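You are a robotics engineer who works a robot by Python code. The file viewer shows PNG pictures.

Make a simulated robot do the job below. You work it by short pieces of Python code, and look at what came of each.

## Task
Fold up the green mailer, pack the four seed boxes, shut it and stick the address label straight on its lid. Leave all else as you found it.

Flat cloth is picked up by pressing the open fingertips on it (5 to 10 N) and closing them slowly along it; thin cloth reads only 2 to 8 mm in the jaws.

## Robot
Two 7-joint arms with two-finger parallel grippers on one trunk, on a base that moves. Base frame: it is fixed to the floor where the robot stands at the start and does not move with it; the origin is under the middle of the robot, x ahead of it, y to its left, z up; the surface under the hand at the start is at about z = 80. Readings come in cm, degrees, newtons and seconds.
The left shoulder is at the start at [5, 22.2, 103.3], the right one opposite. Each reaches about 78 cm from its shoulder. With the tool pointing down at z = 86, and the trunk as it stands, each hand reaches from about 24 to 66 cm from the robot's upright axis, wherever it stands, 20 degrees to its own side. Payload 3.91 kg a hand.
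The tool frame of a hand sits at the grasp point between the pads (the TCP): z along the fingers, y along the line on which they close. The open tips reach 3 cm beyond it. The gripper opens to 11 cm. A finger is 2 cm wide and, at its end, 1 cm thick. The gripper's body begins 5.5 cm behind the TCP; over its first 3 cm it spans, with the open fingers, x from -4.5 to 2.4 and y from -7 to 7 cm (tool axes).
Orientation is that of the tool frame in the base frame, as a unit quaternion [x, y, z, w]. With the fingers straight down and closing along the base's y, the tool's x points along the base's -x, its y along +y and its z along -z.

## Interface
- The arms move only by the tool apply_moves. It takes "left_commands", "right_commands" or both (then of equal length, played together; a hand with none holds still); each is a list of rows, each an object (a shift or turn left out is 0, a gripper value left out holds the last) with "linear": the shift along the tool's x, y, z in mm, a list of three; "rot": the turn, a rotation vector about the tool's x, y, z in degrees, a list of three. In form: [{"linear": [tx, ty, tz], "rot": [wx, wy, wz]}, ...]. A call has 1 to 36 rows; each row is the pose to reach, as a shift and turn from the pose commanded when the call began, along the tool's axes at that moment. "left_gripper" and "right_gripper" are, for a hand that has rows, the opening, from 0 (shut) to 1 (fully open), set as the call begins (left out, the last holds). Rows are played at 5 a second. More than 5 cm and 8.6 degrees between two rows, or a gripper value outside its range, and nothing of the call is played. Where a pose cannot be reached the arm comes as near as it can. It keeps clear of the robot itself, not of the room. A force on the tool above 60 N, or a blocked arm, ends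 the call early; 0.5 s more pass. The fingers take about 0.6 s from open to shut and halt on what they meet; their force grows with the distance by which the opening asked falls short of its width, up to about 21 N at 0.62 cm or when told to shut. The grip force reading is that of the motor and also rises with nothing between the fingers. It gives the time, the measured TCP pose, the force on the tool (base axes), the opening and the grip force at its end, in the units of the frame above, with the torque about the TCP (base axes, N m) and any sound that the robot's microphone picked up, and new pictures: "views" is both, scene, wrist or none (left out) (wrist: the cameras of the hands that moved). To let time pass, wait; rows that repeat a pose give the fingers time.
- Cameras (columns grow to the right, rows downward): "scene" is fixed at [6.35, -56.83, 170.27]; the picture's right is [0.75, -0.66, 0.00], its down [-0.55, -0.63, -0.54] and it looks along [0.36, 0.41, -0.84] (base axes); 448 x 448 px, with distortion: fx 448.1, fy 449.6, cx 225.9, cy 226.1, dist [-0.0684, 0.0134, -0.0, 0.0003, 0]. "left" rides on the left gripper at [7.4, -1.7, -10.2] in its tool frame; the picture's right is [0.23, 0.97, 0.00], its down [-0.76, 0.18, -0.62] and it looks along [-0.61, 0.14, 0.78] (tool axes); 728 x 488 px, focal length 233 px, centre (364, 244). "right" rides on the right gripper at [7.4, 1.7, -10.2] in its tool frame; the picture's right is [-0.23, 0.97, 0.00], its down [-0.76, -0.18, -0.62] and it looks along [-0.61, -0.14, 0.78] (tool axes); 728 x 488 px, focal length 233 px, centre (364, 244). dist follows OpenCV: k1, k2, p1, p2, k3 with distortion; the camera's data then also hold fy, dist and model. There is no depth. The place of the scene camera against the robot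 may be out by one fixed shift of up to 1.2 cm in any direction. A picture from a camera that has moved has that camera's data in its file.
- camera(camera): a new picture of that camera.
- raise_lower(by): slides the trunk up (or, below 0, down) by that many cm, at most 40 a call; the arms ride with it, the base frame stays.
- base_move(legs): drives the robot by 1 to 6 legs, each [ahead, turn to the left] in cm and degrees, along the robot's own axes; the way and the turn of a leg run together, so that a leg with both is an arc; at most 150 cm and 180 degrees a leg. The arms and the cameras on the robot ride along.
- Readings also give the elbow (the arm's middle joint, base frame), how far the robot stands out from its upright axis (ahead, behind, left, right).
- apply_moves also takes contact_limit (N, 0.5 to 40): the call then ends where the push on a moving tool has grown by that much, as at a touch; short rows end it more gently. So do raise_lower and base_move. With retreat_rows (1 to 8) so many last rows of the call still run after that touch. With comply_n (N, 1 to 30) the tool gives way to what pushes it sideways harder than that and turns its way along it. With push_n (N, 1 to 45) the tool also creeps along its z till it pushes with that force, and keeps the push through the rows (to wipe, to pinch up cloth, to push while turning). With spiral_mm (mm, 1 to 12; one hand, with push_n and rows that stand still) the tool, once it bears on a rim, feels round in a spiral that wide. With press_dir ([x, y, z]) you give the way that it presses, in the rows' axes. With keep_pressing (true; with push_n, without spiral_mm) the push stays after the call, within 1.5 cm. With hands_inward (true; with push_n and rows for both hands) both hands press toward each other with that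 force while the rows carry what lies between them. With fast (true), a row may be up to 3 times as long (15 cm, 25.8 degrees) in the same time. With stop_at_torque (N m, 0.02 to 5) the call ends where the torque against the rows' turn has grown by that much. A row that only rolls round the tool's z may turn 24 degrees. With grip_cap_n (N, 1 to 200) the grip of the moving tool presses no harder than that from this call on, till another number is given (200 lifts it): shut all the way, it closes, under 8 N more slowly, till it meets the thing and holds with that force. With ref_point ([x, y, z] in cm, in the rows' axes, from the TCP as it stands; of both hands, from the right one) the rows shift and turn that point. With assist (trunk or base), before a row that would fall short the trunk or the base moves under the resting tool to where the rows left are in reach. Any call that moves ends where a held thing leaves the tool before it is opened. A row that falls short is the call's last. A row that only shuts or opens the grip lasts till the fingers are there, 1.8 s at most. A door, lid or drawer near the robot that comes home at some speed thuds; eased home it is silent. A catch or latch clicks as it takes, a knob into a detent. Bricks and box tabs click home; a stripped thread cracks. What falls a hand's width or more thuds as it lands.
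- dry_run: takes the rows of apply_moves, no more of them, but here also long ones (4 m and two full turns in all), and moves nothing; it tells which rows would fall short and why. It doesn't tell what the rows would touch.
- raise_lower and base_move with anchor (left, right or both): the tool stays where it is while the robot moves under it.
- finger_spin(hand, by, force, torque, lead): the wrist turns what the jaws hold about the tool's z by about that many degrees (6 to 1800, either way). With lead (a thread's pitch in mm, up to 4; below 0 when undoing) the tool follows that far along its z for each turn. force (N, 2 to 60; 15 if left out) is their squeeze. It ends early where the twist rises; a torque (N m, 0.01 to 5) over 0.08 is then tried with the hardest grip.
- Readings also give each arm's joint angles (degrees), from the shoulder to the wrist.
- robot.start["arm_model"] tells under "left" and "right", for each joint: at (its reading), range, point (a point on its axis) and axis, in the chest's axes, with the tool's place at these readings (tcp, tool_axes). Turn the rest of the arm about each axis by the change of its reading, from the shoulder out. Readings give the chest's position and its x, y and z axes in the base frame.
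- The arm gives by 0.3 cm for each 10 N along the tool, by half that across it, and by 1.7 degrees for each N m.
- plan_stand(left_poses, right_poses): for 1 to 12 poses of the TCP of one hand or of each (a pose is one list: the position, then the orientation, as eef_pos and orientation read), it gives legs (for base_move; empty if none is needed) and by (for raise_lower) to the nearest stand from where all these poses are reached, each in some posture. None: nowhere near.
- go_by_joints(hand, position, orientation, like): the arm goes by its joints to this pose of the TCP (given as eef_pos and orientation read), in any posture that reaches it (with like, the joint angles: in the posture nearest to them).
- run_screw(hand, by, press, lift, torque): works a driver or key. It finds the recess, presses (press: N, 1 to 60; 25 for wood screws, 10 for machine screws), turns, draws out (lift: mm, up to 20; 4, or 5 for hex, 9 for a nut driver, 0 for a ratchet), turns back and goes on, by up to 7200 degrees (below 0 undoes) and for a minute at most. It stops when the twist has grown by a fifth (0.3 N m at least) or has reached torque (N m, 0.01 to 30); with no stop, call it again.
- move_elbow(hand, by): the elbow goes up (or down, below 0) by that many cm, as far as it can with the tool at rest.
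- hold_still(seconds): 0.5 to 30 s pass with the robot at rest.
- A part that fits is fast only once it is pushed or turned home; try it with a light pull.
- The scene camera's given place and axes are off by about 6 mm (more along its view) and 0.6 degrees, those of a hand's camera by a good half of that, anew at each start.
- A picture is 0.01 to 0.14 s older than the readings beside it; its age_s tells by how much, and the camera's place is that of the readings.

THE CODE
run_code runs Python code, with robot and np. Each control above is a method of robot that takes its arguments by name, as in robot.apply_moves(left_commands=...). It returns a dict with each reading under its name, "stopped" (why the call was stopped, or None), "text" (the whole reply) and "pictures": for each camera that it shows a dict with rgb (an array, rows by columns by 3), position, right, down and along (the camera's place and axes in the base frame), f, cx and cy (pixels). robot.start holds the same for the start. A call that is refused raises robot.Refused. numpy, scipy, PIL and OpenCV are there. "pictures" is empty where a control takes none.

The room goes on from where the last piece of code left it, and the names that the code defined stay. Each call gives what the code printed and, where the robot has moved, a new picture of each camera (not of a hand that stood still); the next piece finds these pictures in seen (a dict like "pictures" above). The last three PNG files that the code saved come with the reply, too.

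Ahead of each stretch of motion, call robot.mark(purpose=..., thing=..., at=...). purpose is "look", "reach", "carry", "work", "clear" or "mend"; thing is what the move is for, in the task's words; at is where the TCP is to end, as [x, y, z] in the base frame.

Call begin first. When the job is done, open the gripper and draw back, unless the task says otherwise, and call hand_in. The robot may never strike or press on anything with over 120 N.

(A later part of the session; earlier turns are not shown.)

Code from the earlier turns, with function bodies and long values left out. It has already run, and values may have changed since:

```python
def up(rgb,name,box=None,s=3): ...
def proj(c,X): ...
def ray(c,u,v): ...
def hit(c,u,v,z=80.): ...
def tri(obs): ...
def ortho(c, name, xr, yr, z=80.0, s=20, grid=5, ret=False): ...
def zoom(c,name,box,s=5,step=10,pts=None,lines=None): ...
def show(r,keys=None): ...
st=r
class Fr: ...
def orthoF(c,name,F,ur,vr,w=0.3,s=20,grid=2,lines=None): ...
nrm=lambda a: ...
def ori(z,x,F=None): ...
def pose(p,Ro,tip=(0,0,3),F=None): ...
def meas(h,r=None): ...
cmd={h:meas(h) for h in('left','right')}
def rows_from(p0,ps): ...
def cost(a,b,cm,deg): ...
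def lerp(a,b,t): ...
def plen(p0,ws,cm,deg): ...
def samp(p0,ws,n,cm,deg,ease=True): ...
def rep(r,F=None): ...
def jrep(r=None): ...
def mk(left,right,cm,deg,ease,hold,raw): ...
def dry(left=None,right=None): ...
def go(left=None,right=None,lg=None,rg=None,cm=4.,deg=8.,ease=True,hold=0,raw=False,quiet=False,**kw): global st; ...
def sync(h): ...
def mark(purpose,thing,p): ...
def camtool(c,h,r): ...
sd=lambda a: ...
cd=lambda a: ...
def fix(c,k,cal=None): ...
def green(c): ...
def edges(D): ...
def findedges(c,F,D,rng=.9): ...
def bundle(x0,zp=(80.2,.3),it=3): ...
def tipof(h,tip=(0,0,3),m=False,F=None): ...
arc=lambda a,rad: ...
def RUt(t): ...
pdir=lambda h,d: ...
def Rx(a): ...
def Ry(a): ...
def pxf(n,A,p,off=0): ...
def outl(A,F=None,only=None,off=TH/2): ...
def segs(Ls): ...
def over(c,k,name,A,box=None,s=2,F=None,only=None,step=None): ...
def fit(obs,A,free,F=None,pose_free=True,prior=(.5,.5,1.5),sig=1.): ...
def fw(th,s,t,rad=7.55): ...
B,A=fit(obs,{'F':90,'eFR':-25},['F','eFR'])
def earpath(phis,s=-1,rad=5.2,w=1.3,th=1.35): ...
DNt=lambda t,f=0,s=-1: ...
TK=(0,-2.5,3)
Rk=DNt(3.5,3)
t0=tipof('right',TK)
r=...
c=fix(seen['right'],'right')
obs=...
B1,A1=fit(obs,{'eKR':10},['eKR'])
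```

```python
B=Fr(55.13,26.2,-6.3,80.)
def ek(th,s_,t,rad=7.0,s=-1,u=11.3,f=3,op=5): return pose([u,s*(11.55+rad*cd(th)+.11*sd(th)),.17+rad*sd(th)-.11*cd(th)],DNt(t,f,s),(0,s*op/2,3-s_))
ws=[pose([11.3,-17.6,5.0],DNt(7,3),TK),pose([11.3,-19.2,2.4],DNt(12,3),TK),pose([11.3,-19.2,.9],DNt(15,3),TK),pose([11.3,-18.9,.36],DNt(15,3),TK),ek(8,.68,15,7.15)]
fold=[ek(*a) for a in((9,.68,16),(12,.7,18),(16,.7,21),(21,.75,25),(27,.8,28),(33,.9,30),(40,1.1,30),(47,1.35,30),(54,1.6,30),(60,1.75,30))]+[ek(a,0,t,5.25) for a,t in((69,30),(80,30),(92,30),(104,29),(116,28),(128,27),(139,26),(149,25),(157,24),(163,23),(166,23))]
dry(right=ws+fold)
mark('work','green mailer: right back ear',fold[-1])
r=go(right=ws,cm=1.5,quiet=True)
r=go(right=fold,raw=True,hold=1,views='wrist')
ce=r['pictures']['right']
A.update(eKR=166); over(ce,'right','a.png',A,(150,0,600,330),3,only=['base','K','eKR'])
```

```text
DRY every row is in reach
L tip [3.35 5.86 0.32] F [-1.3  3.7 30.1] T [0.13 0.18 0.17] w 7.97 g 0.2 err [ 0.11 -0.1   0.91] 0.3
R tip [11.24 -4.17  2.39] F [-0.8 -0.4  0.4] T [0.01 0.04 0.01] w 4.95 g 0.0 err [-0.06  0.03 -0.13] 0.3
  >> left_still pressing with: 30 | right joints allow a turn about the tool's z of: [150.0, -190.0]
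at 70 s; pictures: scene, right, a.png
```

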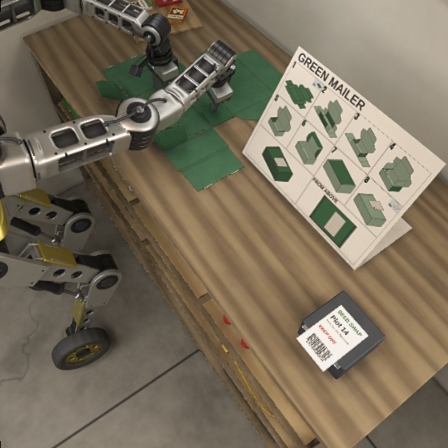

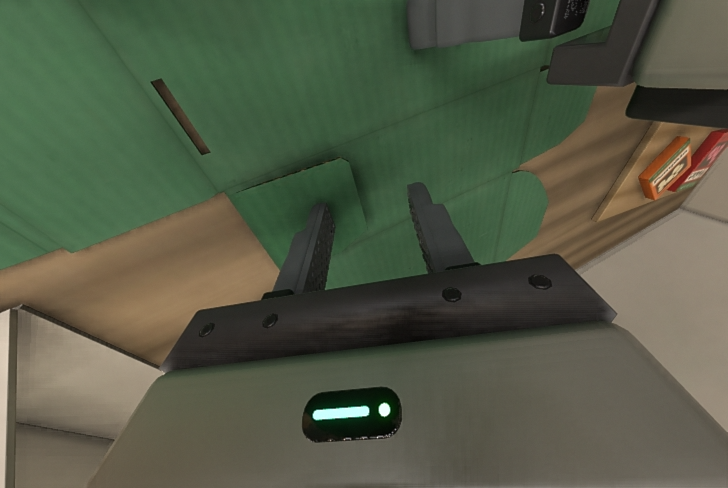

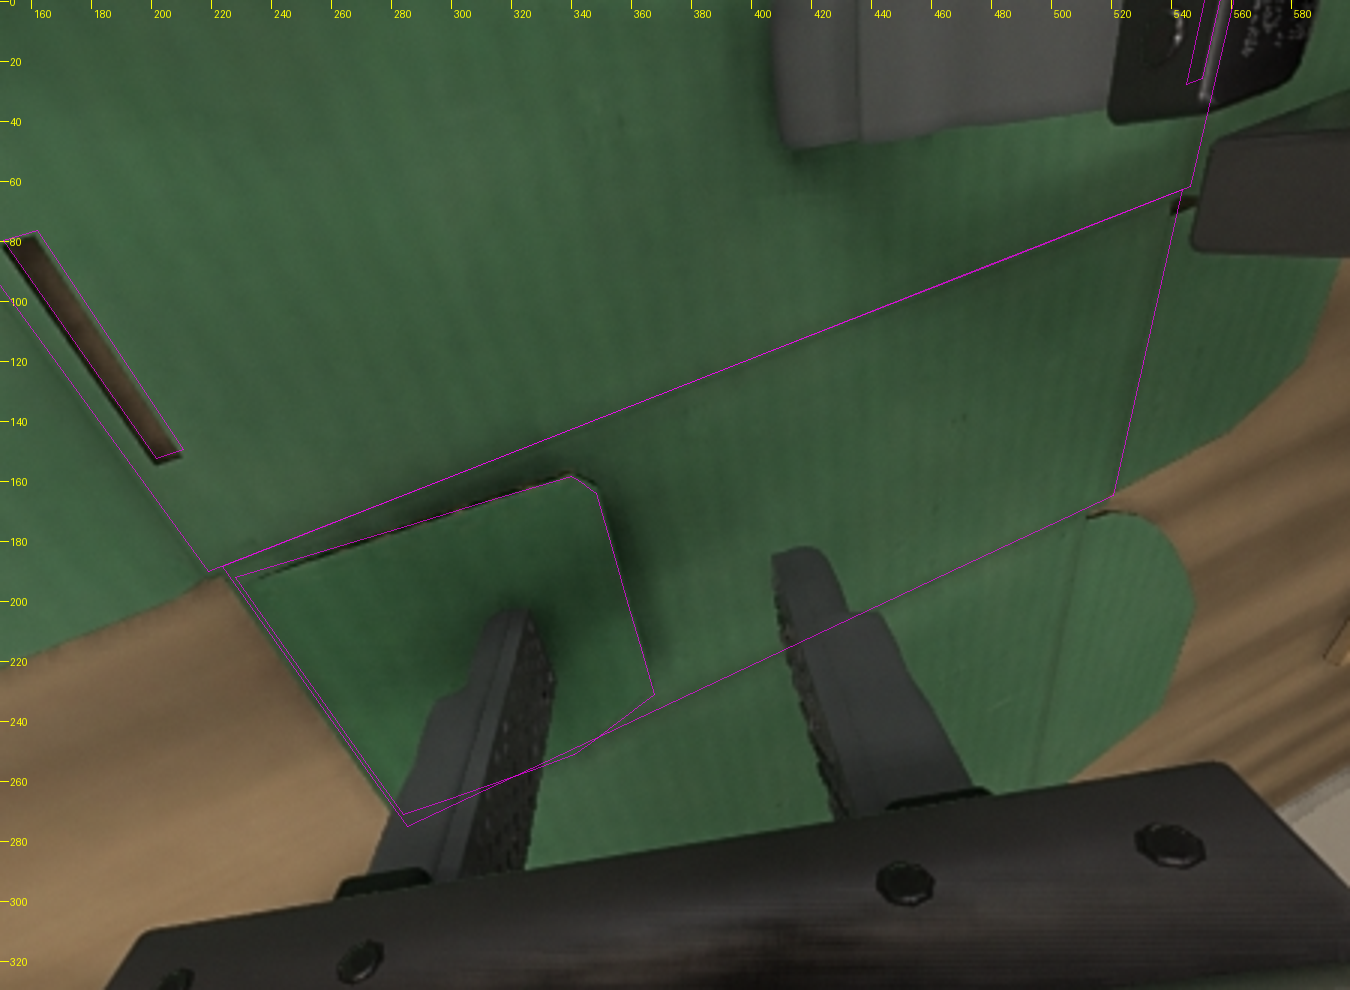

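```python
ws=[ek(a,0,t,5.25) for a,t in((155,22),(138,19),(120,15),(102,10))]+[pose([11.0,-12.9,6.6],DNt(5,3),TK),pose([10.0,-12.9,8.6],DNt(3,2),TK)]
mark('clear','green mailer: right back ear',ws[-1])
r=go(right=ws,cm=2.2,views='wrist')
A.update(eKR=90); over(r['pictures']['right'],'right','a.png',A,(150,0,600,330),3,only=['base','K','eKR'])
```

```text
L tip [3.35 5.86 0.32] F [-1.7  3.9 29. ] T [0.15 0.17 0.15] w 7.97 g 0.0 err [ 0.11 -0.1   0.91] 0.3
R tip [  9.82 -10.37   8.53] F [-0.6 -0.2 -0.6] T [ 0.   -0.01  0.01] w 4.95 g 0.0 err [-0.2   0.03 -0.2 ] 0.4
  >> left_still pressing with: 30 | right joints allow a turn about the tool's z of: [140.0, -200.0]
at 72 s; pictures: scene, right, a.png
```

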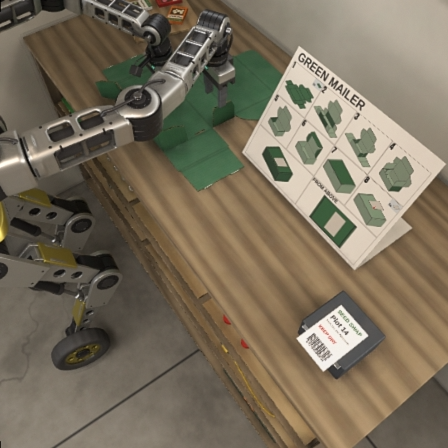

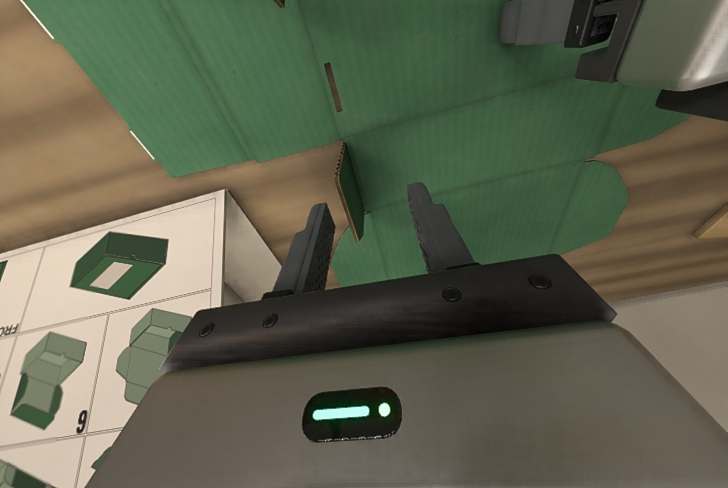

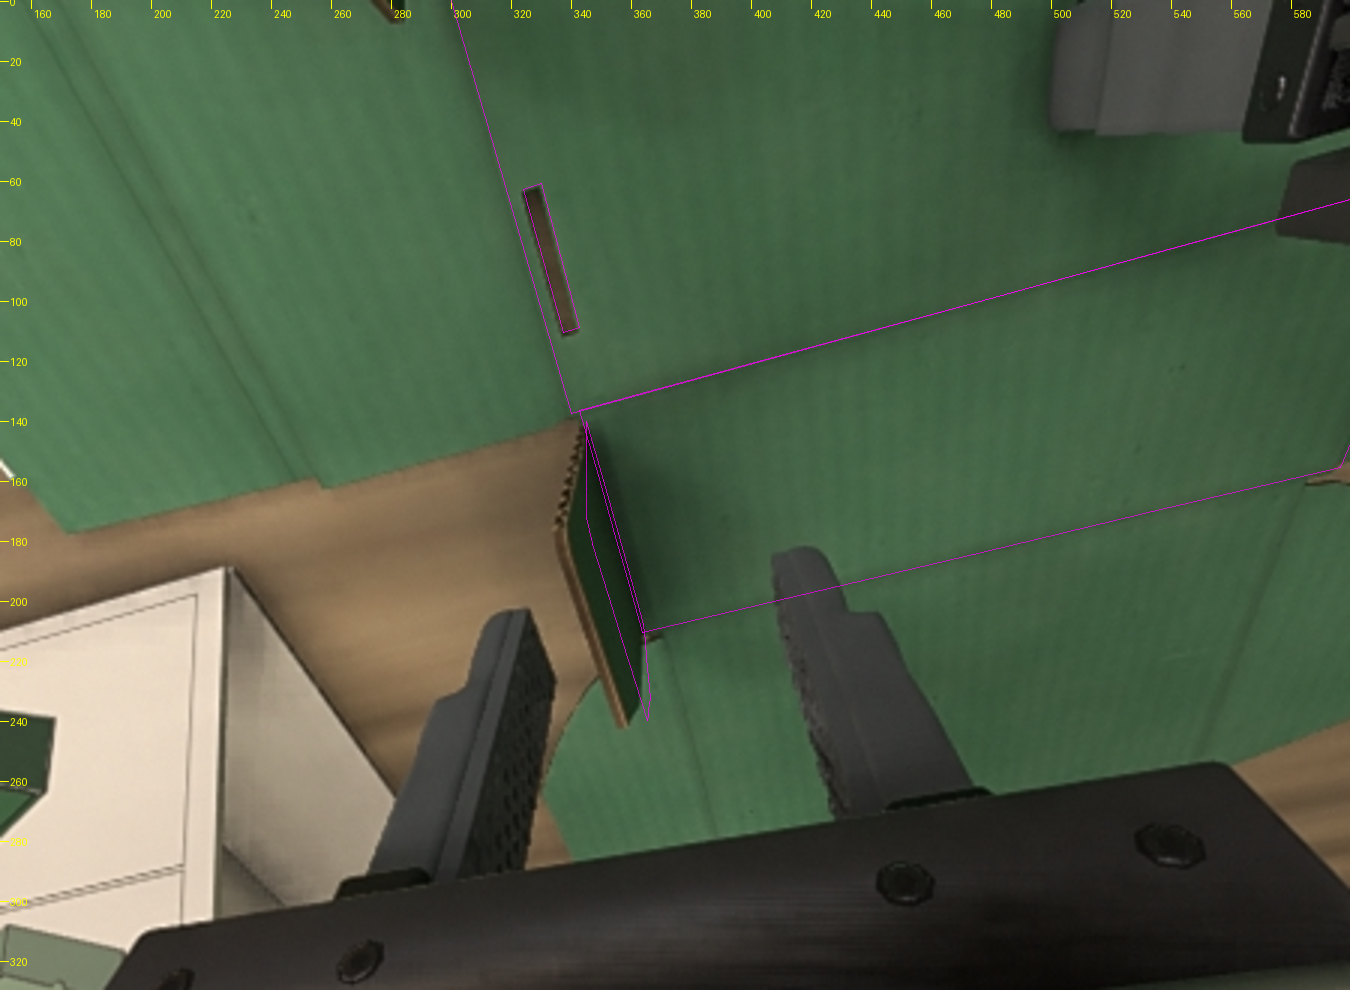

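```python
DN=ori([0,0,-1],[-1,0,0]); sync('right')
TL=(0,-5,3)   # inner finger of the left hand
wl=[pose([3.0,6.3,2.0],DN),pose([-2.5,16,3],DN,TL),pose([-8,21,3],DN,TL),pose([-13.3,20,3],DN,TL),pose([-13.6,16.5,2.5],DN,TL)]
wr=[pose([8.5,-10,9.0],DN),pose([5,-7.5,8.8],DN),pose([2.0,-4.6,7],DN),pose([0,-4.3,3],DN),pose([0,-4.3,.8],DN)]
dry(wl,wr)
mark('reach','green mailer: left front ear',wl[-1])
r=go(left=wl,right=wr,lg=10,rg=7.5,cm=3.5,views='both')
sync('left');sync('right')
A.update(eKR=86,F=83,eFR=80)
over(r['pictures']['left'],'left','a.png',A,(0,0,728,330),2)
over(r['pictures']['right'],'right','b.png',A,(0,0,728,330),2)
```

```text
DRY every row is in reach
L tip [-13.73  21.55   1.71] F [ 0.1 -0.2 -0.9] T [-0.02  0.02  0.01] w 9.94 g 0.1 err [-0.12  0.05 -0.79] 0.6
R tip [ 0.05 -4.41  0.79] F [-0.9  0.3 -0.3] T [0.01 0.01 0.01] w 7.44 g 0.1 err [ 0.09 -0.12 -0.01] 0.6
  >> left joints allow a turn about the tool's z of: [60.0, -280.0] | right joints allow a turn about the tool's z of: [120.0, -230.0]
at 75 s; pictures: scene, right, left, a.png, b.png
```

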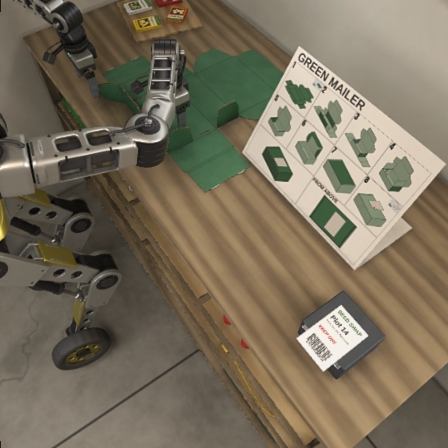

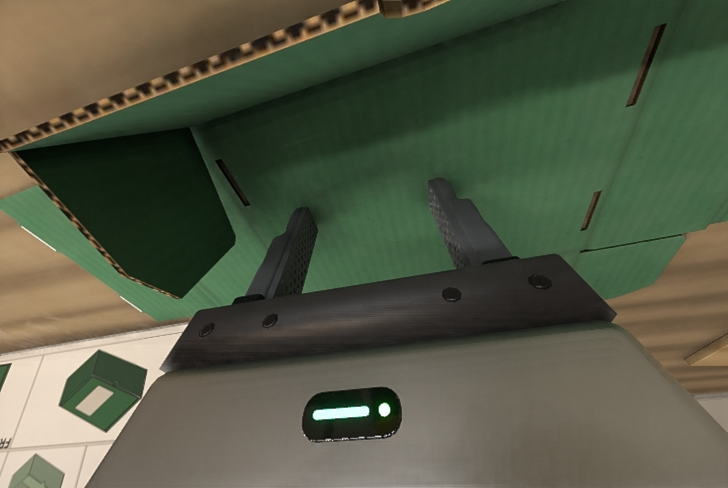

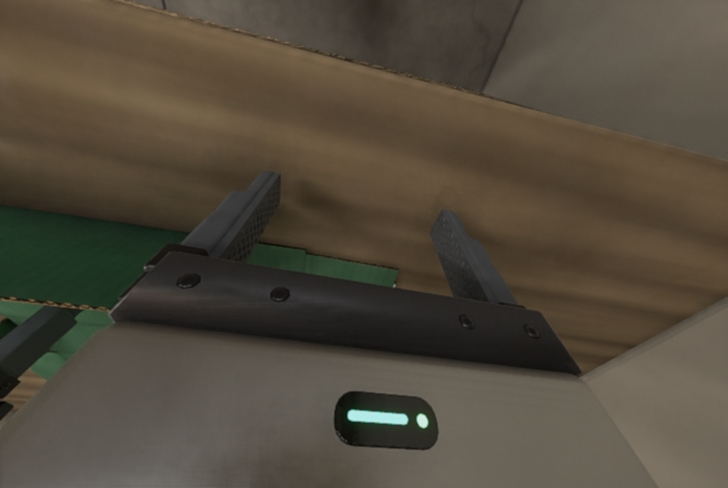

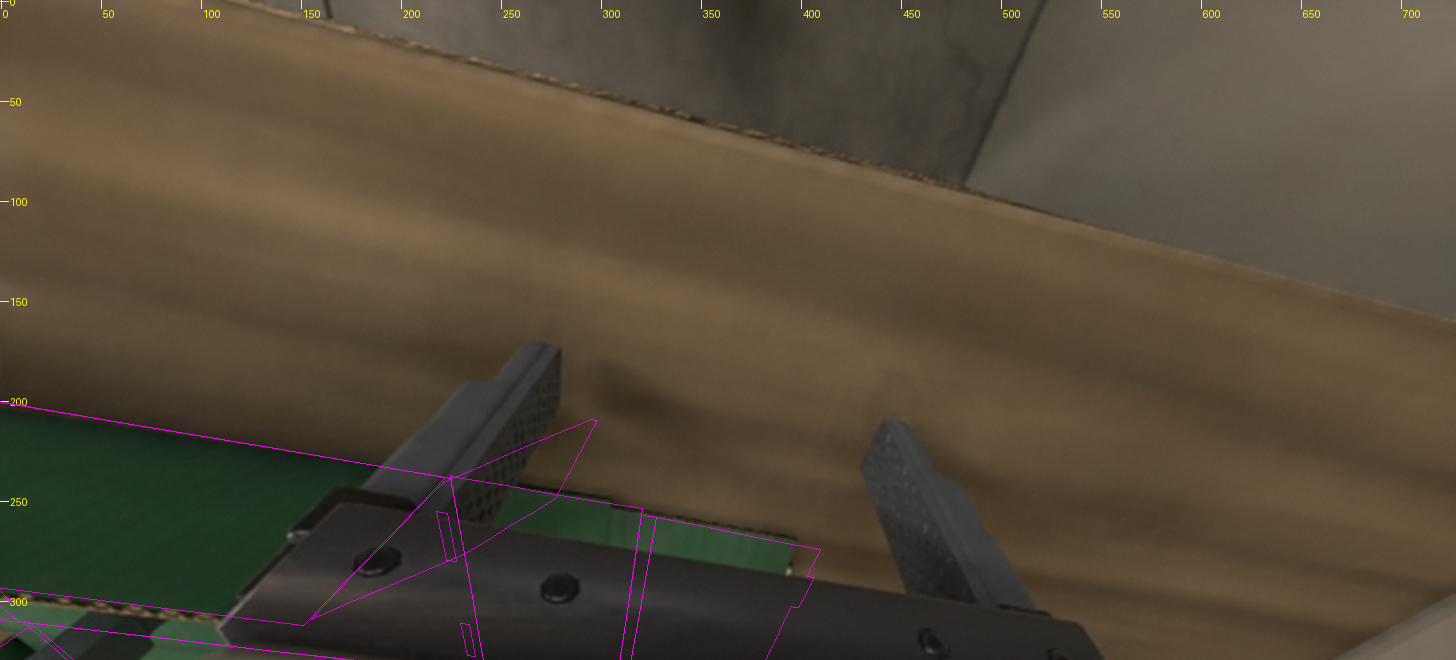

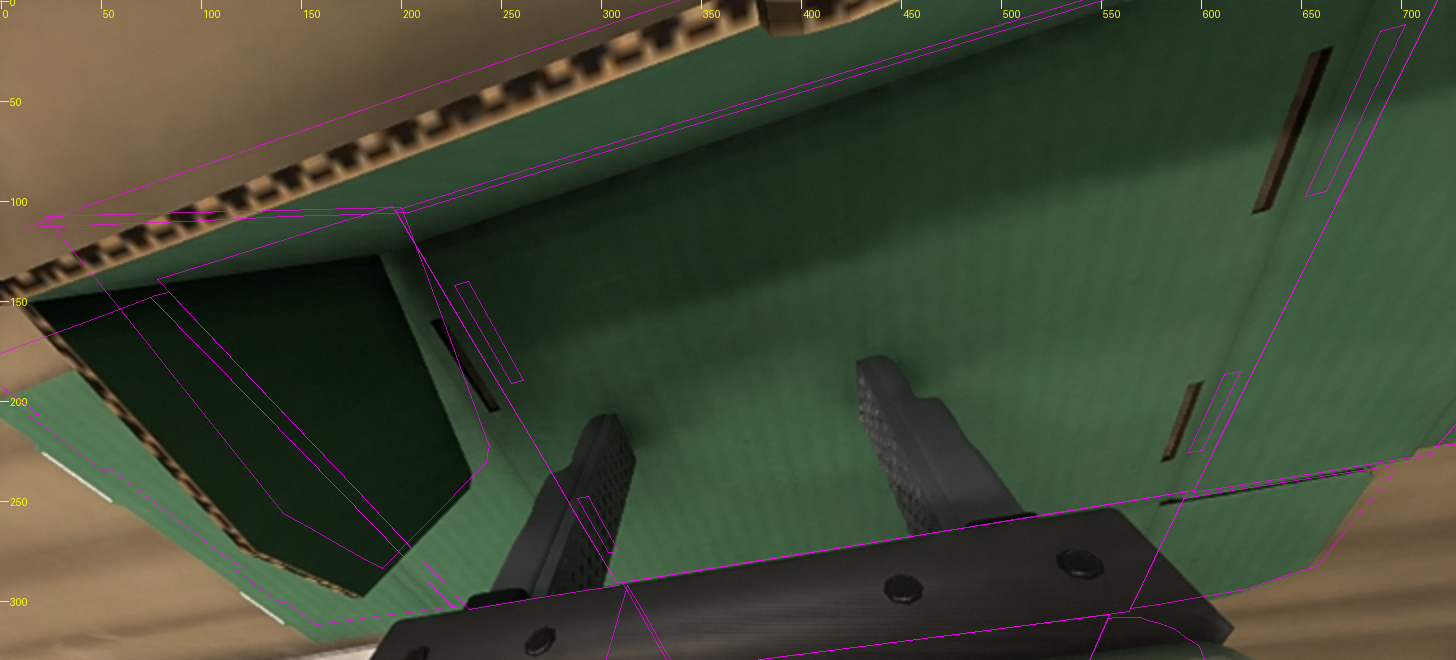

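```python
def sync(h):
    p,Ro=meas(h); f=Ro.inv().apply(np.array(st[h+'_wrist_force'],float))
    if np.linalg.norm(f)<1.5: f=f*0
    cmd[h]=(p-Ro.apply(f*np.array([.02,.02,.053])),Ro)
c=fix(seen['right'],'right'); cl=fix(seen['left'],'left')
obs=[(c,(232.5,182.5),'base',(-4.05,-11.17)),(c,(646,64.5),'base',(-4.05,11.17)),(c,(590.5,210),'base',(4.05,11.17)),(c,(158,320),'iR',(7.05,-27.6)),(c,(100,109),'F',[(-15.25,-2),(-15.25,-8)],0),(c,(340,17),'F',[(-15.25,-2),(-15.25,-8)],0),(c,(123,274),'eFR',(-14.7,-16.3),0),(c,(181,297),'eFR',(-13.55,-18.66),0),(cl,(397,268),'iL',(-7.05,27.6))]
B,A=fit(obs,A,['F','eFR'],prior=(2,2,4))
over(seen['scene'],'scene','a.png',A,(50,20,200,140),9,only=['F','eFL','oL','iL'])
zoom(seen['left'],'b.png',(100,150,420,340),4,20)
```

```text
fit [55.29 25.06 80.  ] -4.52 d [ 0.29 -1.12  0.  ] {'F': np.float64(82.9), 'eFR': np.float64(81.0)} res [ 0.7 -0.7 -1.1  0.4 -0.6 -0.9  0.8 -0.6  0.   0.2  5.   0.  -1.4 -0.3
  0.6 -0.3]
at 75 s; pictures: a.png, b.png
```

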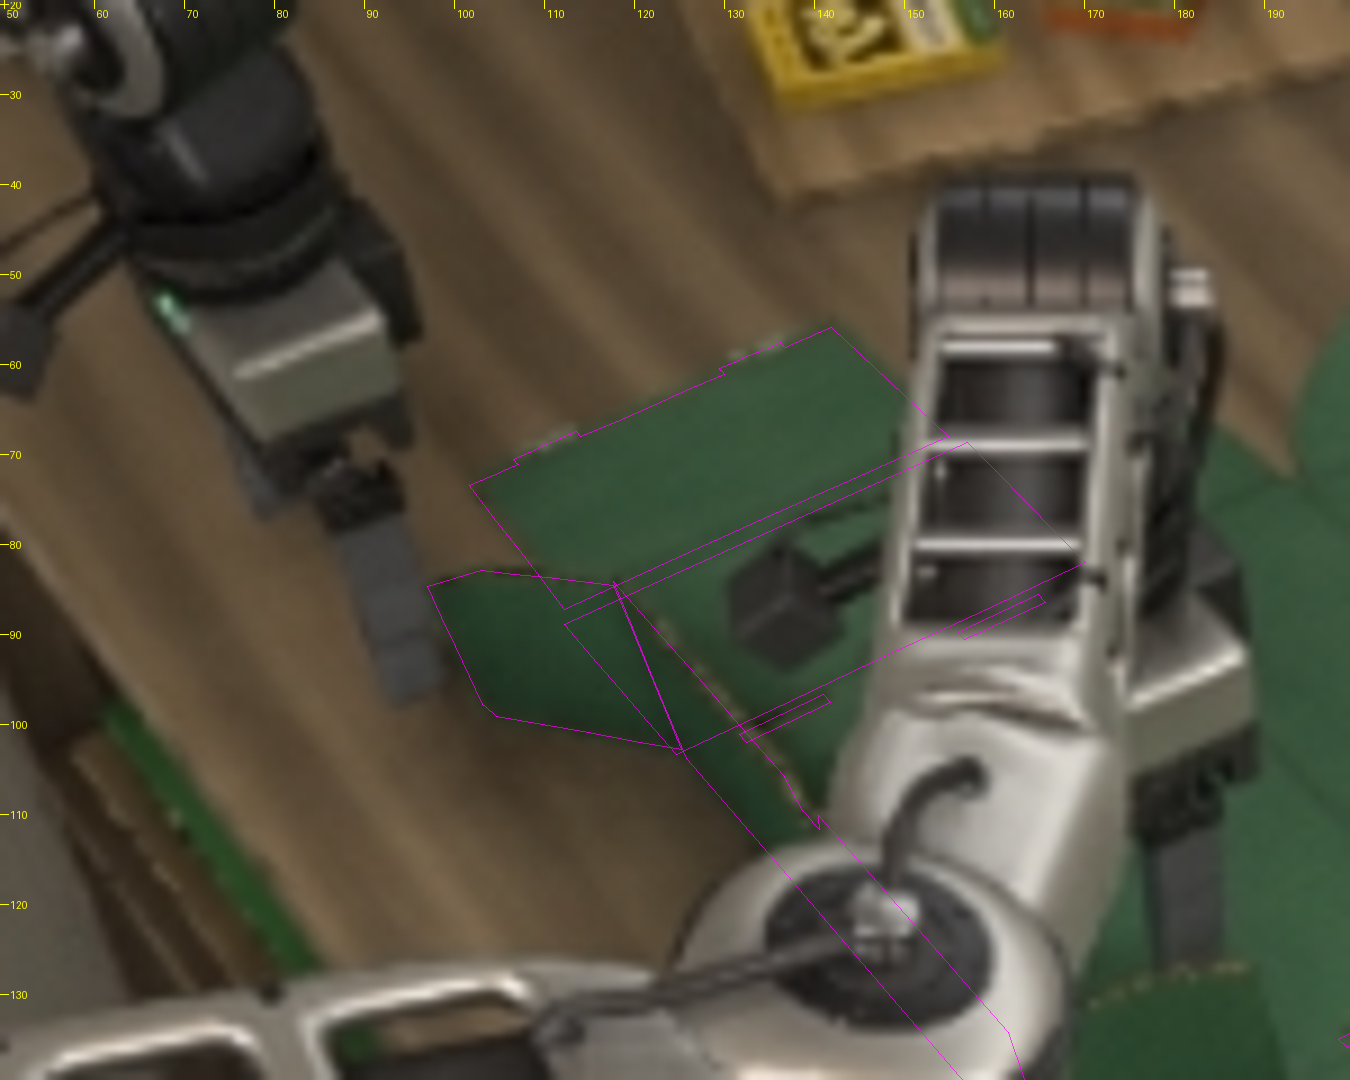

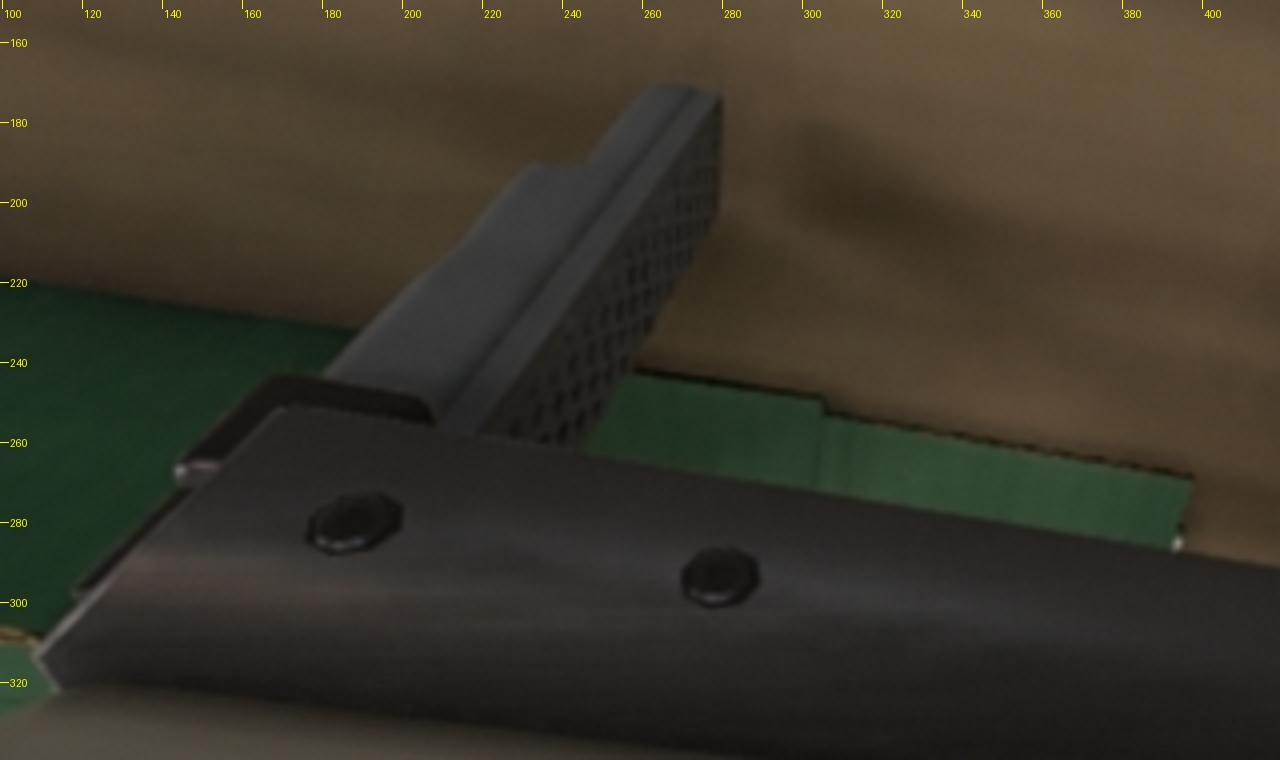

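```python
print(tipof('right'),tipof('left',TL))
DN=ori([0,0,-1],[-1,0,0]); TLc=(0,-5.72,3)
mark('work','green mailer: hold base',pose([0,-4.2,.3],DN))
r=go(right=[pose([0,-4.2,.7],DN),pose([0,-4.2,.3],DN)],cm=.6,quiet=True)
r=go(right=[cmd['right']]*5,raw=True,push_n=26,keep_pressing=True,quiet=True)
def earL(phis,rad=5.2,w=1.3):
    out=[]
    for ph in phis:
        e=np.array([sd(ph),cd(ph)]); n=np.array([-cd(ph),sd(ph)])
        out.append([*(np.array([-7.6,11.55])+rad*e+n*(.12+abs(n[0])*1.+abs(n[1])*.6)),w])
    return out
E=earL([-50,-30,-10,10,30,50,70,90,108,124,138,150,160,168]); print(np.round(E,1))
ws=[pose([-13.9,15.5,1.5],DN,TLc)]+[pose(p,DN,TLc) for p in E]
dry(left=ws)
mark('work','green mailer: left front ear',ws[-1])
r=go(left=ws,cm=1.7,deg=5,hold=1,views='wrist')
A.update(eFL=165); over(r['pictures']['left'],'left','a.png',A,(0,0,728,330),2,only=['base','F','eFL'])
```

```text
[-0.3361074  -3.28740262  0.79015613] [-13.51477936  18.0930747    1.72121438]
[[-12.4  14.    1.3]
 [-11.3  15.4   1.3]
 [ -9.7  16.5   1.3]
 [ -7.9  16.9   1.3]
 [ -6.1  16.7   1.3]
 [ -4.4  15.8   1.3]
 [ -3.1  14.3   1.3]
 [ -2.4  12.3   1.3]
 [ -2.3  10.9   1.3]
 [ -2.6   9.6   1.3]
 [ -3.2   8.5   1.3]
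 [ -3.9   7.7   1.3]
 [ -4.6   7.1   1.3]
 [ -5.3   6.7   1.3]]
DRY every row is in reach
L tip [-5.06 12.63  1.47] F [0.3 0.6 0.6] T [-0.04 -0.04  0.05] w 9.96 g 0.0 err [0.26 0.18 0.17] 0.2
R tip [-0.07 -4.2   0.24] F [-5.2 -4.8 26.7] T [0.05 0.17 0.02] w 7.41 g 0.1 err [-0.11 -0.1   1.42] 0.0
  >> right_still pressing with: 26 | left joints allow a turn about the tool's z of: [60.0, -280.0]
at 82 s; pictures: scene, right, left, a.png
```

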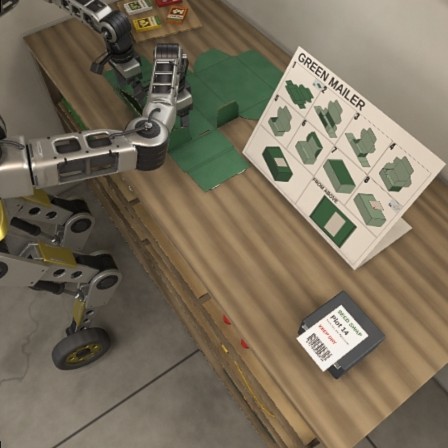

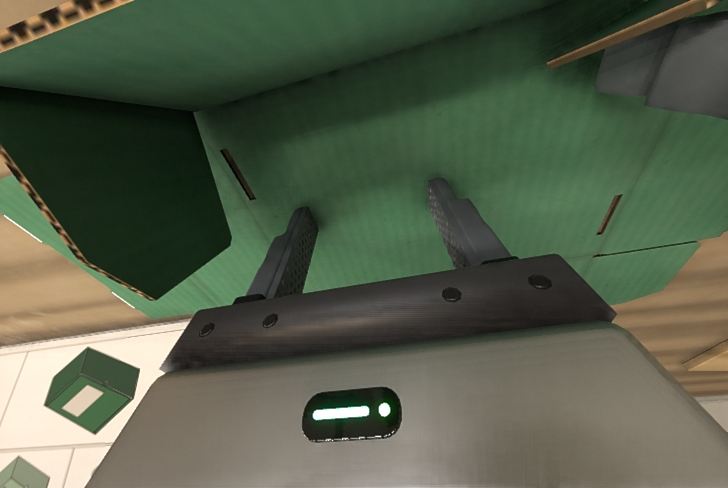

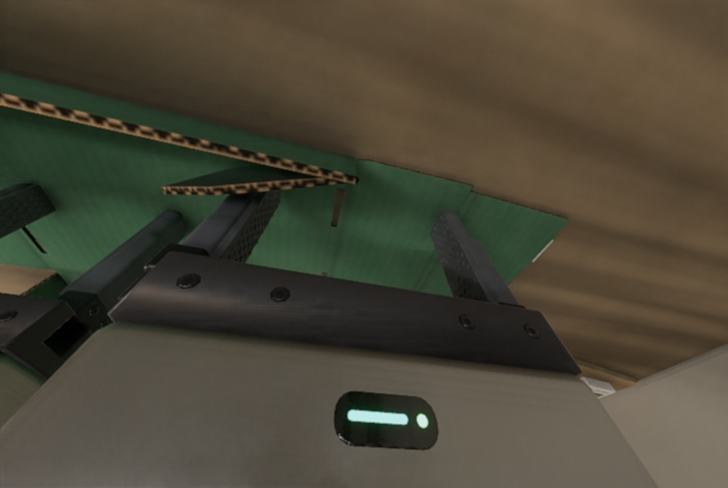

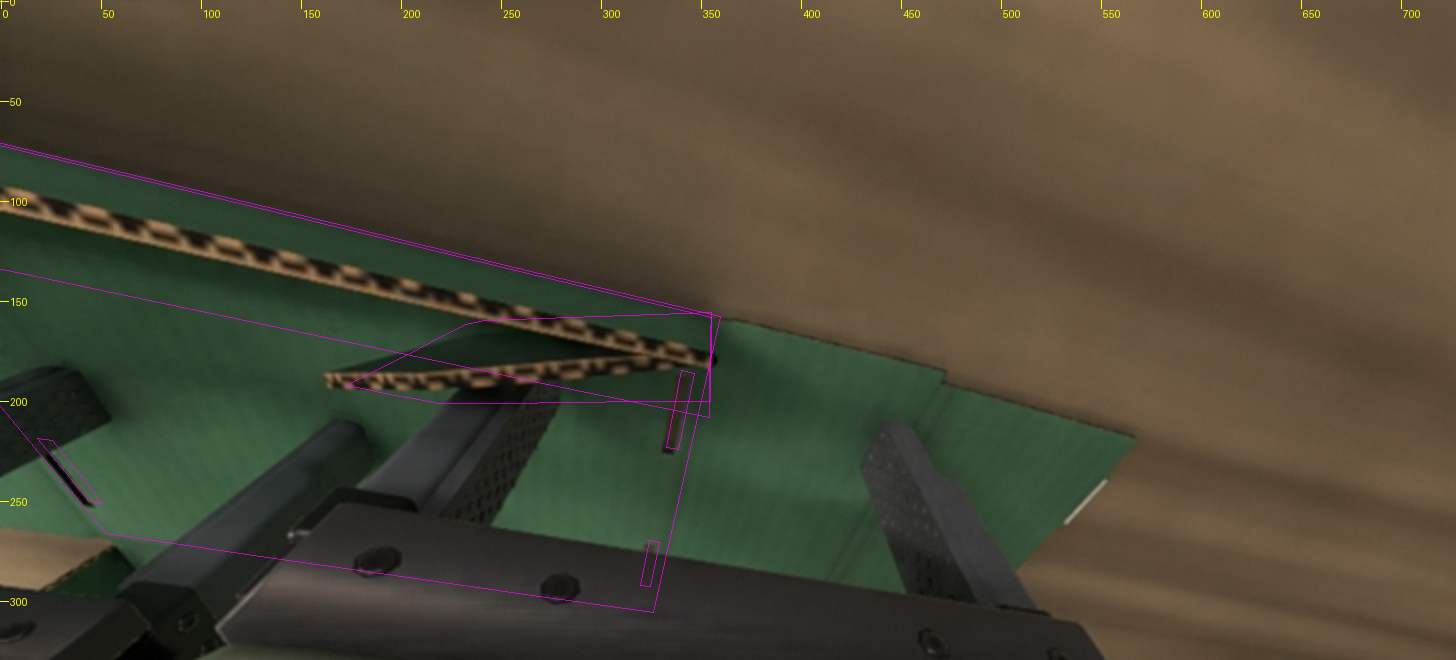

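```python
cl=fix(seen['left'],'left'); c=fix(seen['right'],'right')
obs=[(cl,(10,101),'F',[(-15.25,2),(-15.25,8)],0),(cl,(300,166.5),'F',[(-15.25,2),(-15.25,8)],0),(cl,(215,190),'eFL',[(-14.7,16.3),(-15.05,11.55)],0),(cl,(300,183),'eFL',[(-14.7,16.3),(-15.05,11.55)],0),(c,(549,66),'eFL',(-8.4,18.66),0)]
_,A1=fit(obs,A,['F','eFL'],pose_free=False)
print(tipof('left',TLc,True))
```

```text
fit [55.29 25.06 80.  ] -4.52 d [0. 0. 0.] {'F': np.float64(76.5), 'eFL': np.float64(162.0)} res [-0.7 -0.1  0.9  1.   6.4 -4.8]
[-5.05477313  6.90777066  1.45813163]
at 82 s; pictures: none, as the robot has not moved
```

```python
sync('left')
E=earL([169,150,128,105,85])
Lk=DNt(3.5,1,1); TKL=(0,2.5,3)
ws=[pose(p,DN,TLc) for p in E]
mark('clear','green mailer: left front ear',ws[-1])
r=go(left=ws+[pose([.5,13.6,1.6],DN,TLc)],cm=2.2,quiet=True,ease=False)
pe=pose([11.2,19.35,.9],Lk,TKL)
mark('reach','green mailer: left back ear',pe)
r=go(left=[pose([9,19.9,1.6],Lk,TKL),pe],lg=5,cm=2.5,views='wrist')
sync('left')
A.update(eFL=83,F=83); over(r['pictures']['left'],'left','a.png',A,(0,0,728,330),2)
over(robot.camera(camera='right')['pictures']['right'],'right','b.png',A,(0,0,728,330),2)
```

```text
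L tip [11.07 16.95  0.92] F [ 0.6 -0.1  0.2] T [-0.04  0.03 -0.01] w 5.01 g 0.1 err [-0.14  0.1  -0.14] 0.3
R tip [-0.07 -4.2   0.24] F [-5.2 -4.8 26.5] T [0.04 0.16 0.  ] w 7.41 g 0.1 err [-0.11 -0.1   1.42] 0.0
  >> right_still pressing with: 26 | left joints allow a turn about the tool's z of: [20.0, -320.0]
at 84 s; pictures: scene, left, a.png, b.png
```

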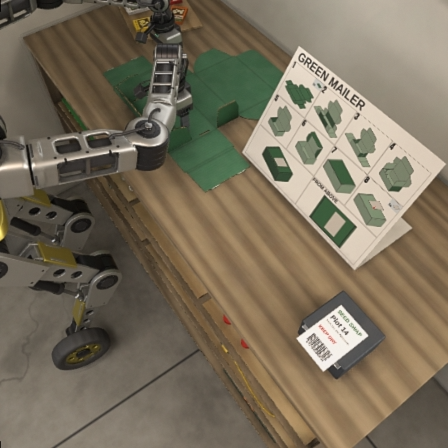

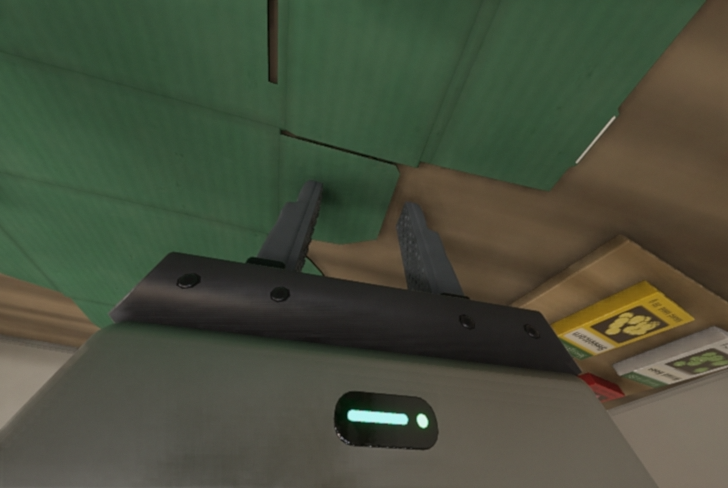

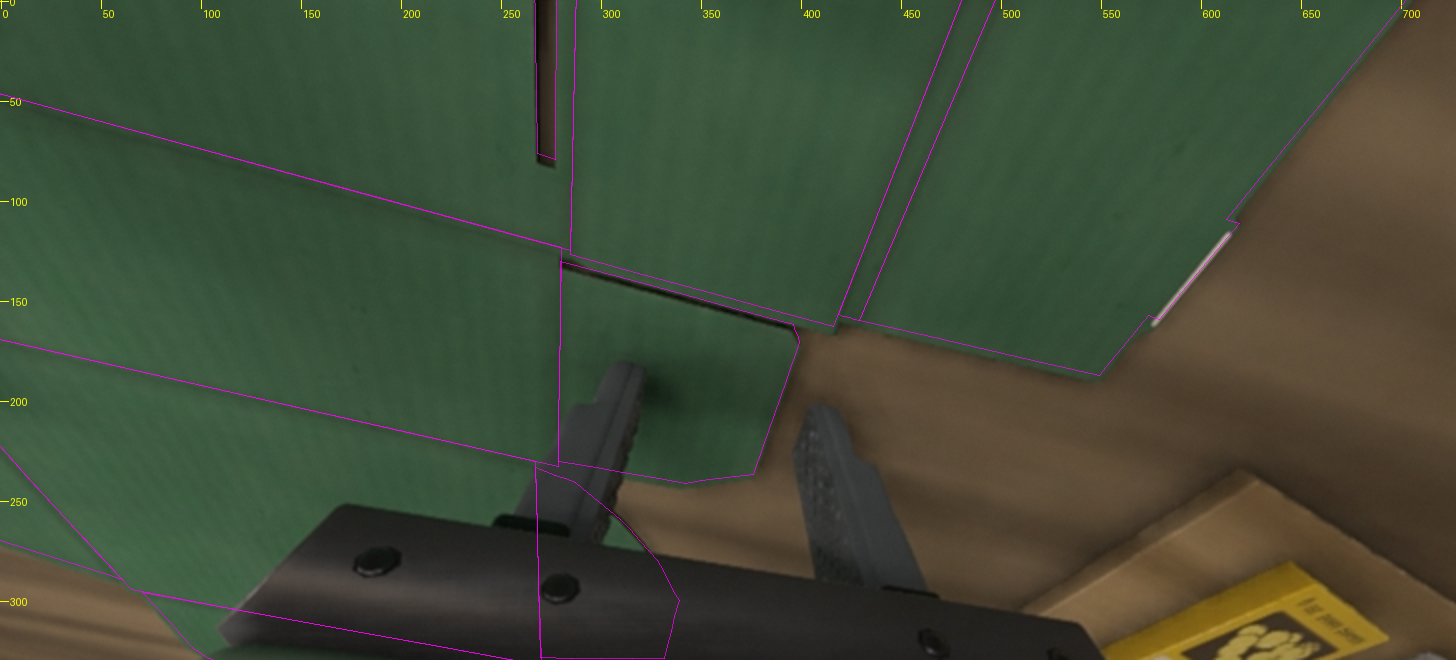

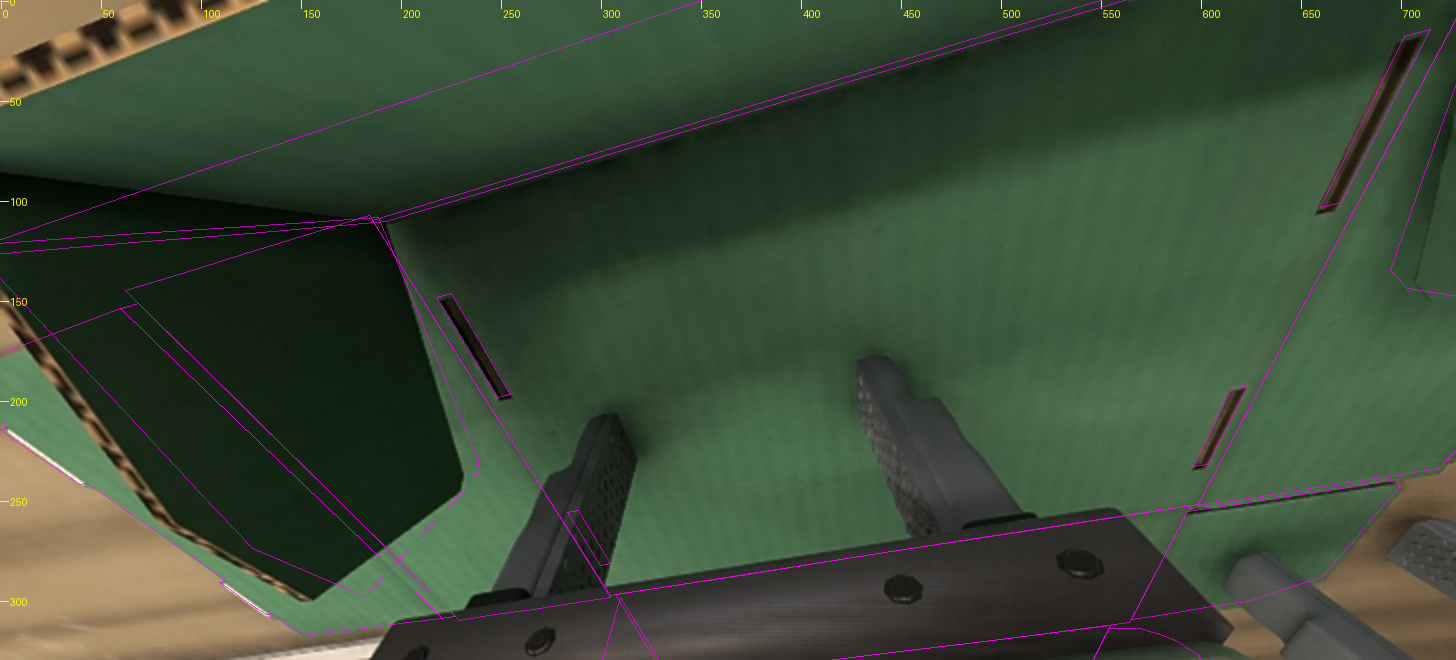

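```python
B=Fr(55.38,25.05,-4.52,80.)
mark('work','green mailer: left back ear',pose([11.2,16.3,5.2],Lk,TKL))
r=go(left=[pose([11.2,v,w],Lk,TKL) for v,w in ((19.25,.55),(19.2,.3),(19.1,.12),(19.0,.0),(18.9,-.06),(18.75,-.06),(18.62,-.06))],raw=True,hold=1)
r=go(left=[cmd['left']]*3,raw=True,push_n=5.5,press_dir=pdir('left',[0,-1,0]))
t0=tipof('left',TKL); print(t0)
f=np.array(r['left_wrist_force'])@B.R
if f[1]>3.5 and f[2]>.3:
    r=go(left=[pose(t0+[0,-.08-7.1*(1-cd(a)),7.1*sd(a)],Lk,TKL) for a in(1.5,4,8,13,19,25,31,37,42,46,49,51)],raw=True,push_n=6.5,press_dir=pdir('left',[0,-1,0]),views='wrist')
    print(tipof('left',TKL,True))
    zoom(r['pictures']['left'],'a.png',(270,100,520,290),5)
```

```text
L tip [11.27 16.13  0.11] F [0.  3.4 3. ] T [ 0.2   0.02 -0.01] w 5.13 g 1.5 err [ 0.08 -0.02  0.02] 0.5
R tip [-0.15 -4.19  0.24] F [-3.8 -5.1 27. ] T [ 0.04  0.2  -0.01] w 7.41 g 0.0 err [-0.11 -0.09  1.42] 0.0
  >> right_still pressing with: 26 | left joints allow a turn about the tool's z of: [20.0, -320.0]
L tip [11.28 16.09  0.1 ] F [0.2 4.8 4.1] T [ 0.26  0.05 -0.04] w 5.16 g 2.5 err [0.   0.1  0.23] 0.0
R tip [-0.15 -4.19  0.24] F [-4.9 -6.1 25.7] T [0.05 0.13 0.01] w 7.41 g 0.0 err [-0.11 -0.09  1.42] 0.1
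  >> left_mean force: [-0.79, 3.89, 3.07] | right_mean force: [-4.51, -4.75, 25.55] | right_still pressing with: 26 | left joints allow a turn about the tool's z of: [20.0, -320.0]
[11.27677737 18.48472267 -0.24970165]
L tip [11.12 13.09  5.68] F [-0.1 -0.3 -0.1] T [-0.01 -0.    0.  ] w 5.01 g 0.1 err [0. 0. 0.] 0.0
R tip [-0.14 -4.18  0.24] F [-4.  -5.5 26.7] T [0.04 0.14 0.02] w 7.41 g 0.0 err [-0.1  -0.09  1.42] 0.0
  >> right_still pressing with: 26 | left joints allow a turn about the tool's z of: [20.0, -320.0]
[11.12210844 15.58048057  5.49081473]
at 90 s; pictures: scene, left, a.png
```

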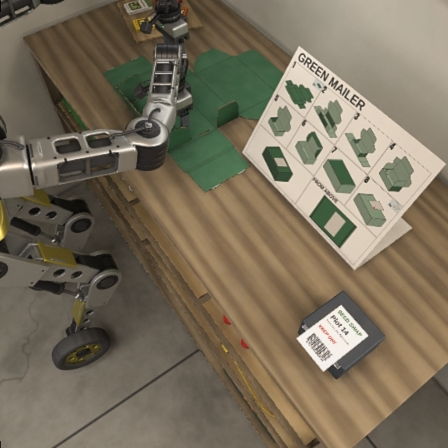

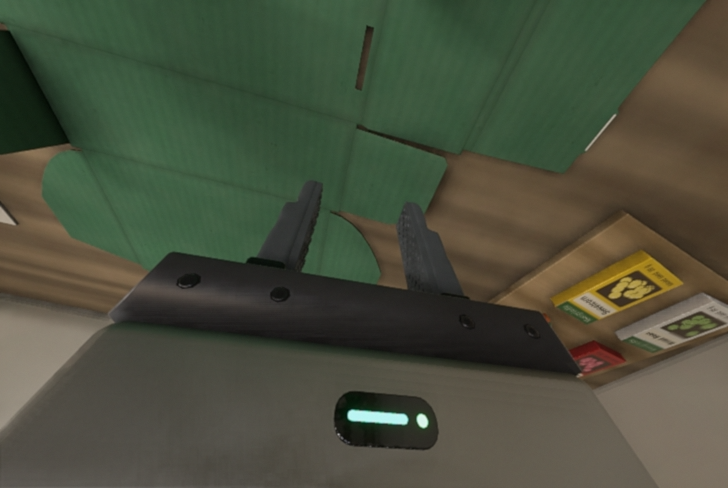

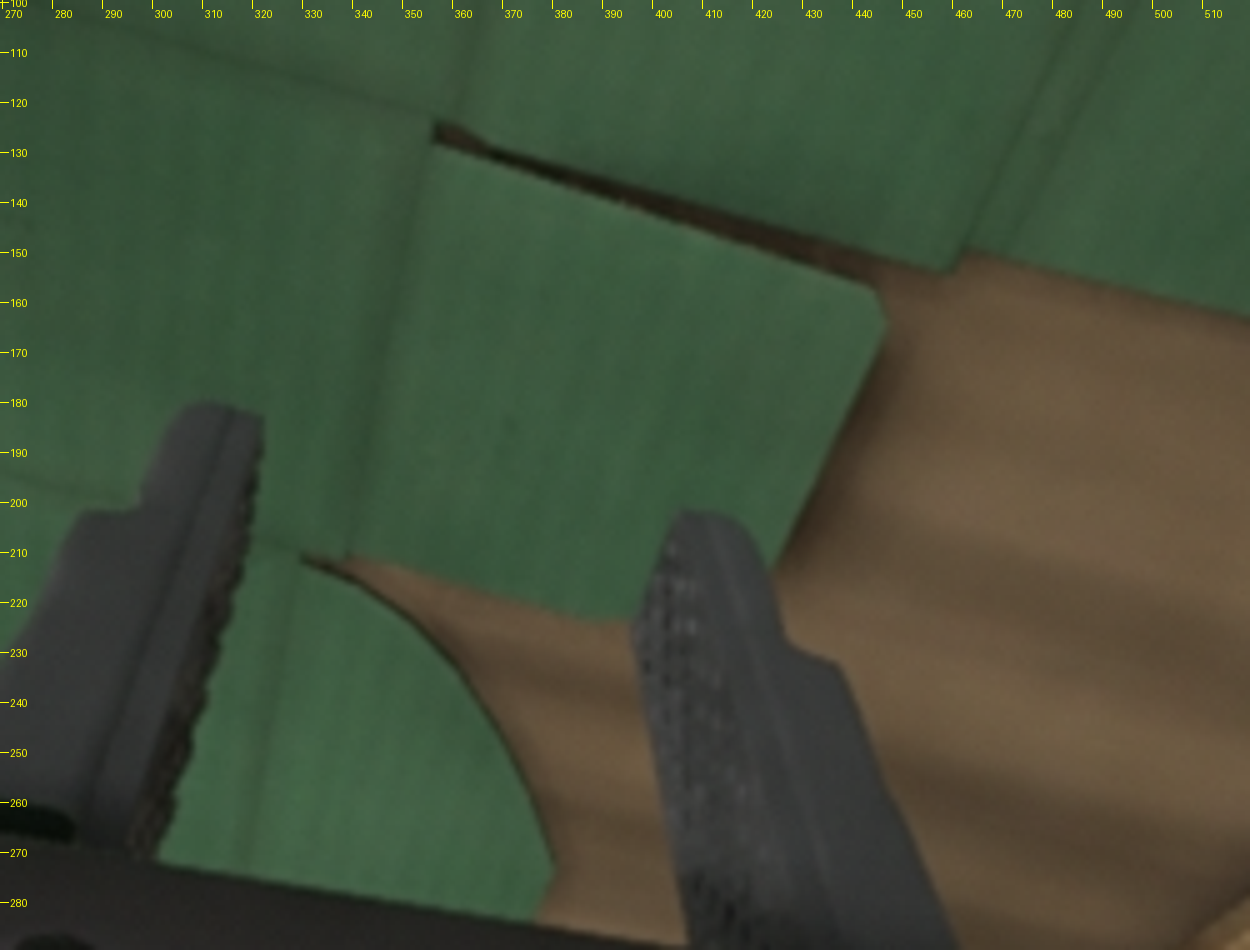

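```python
cl=fix(seen['left'],'left')
obs=[(cl,(364.5,58),'base',(4.05,11.17)),(cl,(330,210.5),'K',(15.35,10.75)),(cl,(447.5,164.5),'eKL',(8.4,18.66)),(cl,(445,157),'eKL',(7.95,18.3)),(cl,(459.5,154.5),'oL',(7.7,19.5)),(cl,(425,213),'eKL',[(8.4,18.66),(13,18.66)])]
B1,A1=fit(obs,A,['eKL'])
if A1['eKL']>5.5:
    a0=A1['eKL']; ekl=lambda th,s_,t,rad=7.0:ek(th,s_,t,rad,s=1,f=1)
    ws=[pose([11.3,18,4.4],DNt(7,1,1),TKL),pose([11.3,19.2,2.4],DNt(11,1,1),TKL),pose([11.3,19.2,.9],DNt(13,1,1),TKL),pose([11.3,18.9,.27],DNt(13,1,1),TKL),ekl(a0,7.1*sd(a0)-.25,13,7.15)]
    s0=7.1*sd(a0)-.25
    fold=[ekl(*a) for a in((a0+1,s0,15),(12,s0,18),(16,.7,21),(21,.75,25),(27,.8,28),(33,.9,30),(40,1.1,30),(47,1.35,30),(54,1.6,30),(60,1.75,30))]+[ekl(a,0,t,5.25) for a,t in((69,30),(80,30),(92,30),(104,29),(116,28),(128,27),(139,26),(149,25),(157,24),(164,23),(168,23))]
    dry(left=ws+fold)
    mark('work','green mailer: left back ear',fold[-1])
    r=go(left=ws,cm=1.5,quiet=True)
    r=go(left=fold,raw=True,hold=1,views='wrist')
    A.update(eKL=168); over(r['pictures']['left'],'left','a.png',A,(150,0,600,330),3,only=['base','K','eKL'])
```

```text
fit [55.48 25.14 80.  ] -4.82 d [0.09 0.09 0.  ] {'eKL': np.float64(11.3)} res [ 0.4  1.3  1.2 -1.8 -0.7  0.2 -0.1  0.   0.3 -1.7  1.3]
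DRY every row is in reach
L tip [11.41  4.15  2.17] F [ 0.  -0.3  1.1] T [0.02 0.01 0.01] w 5.02 g 0.1 err [ 0.1  -0.01 -0.17] 0.5
R tip [-0.14 -4.18  0.24] F [-4.1 -5.  26.5] T [0.04 0.15 0.04] w 7.41 g 0.1 err [-0.1  -0.09  1.42] 0.0
  >> right_still pressing with: 26 | left joints allow a turn about the tool's z of: [20.0, -330.0]
at 96 s; pictures: scene, left, a.png
```

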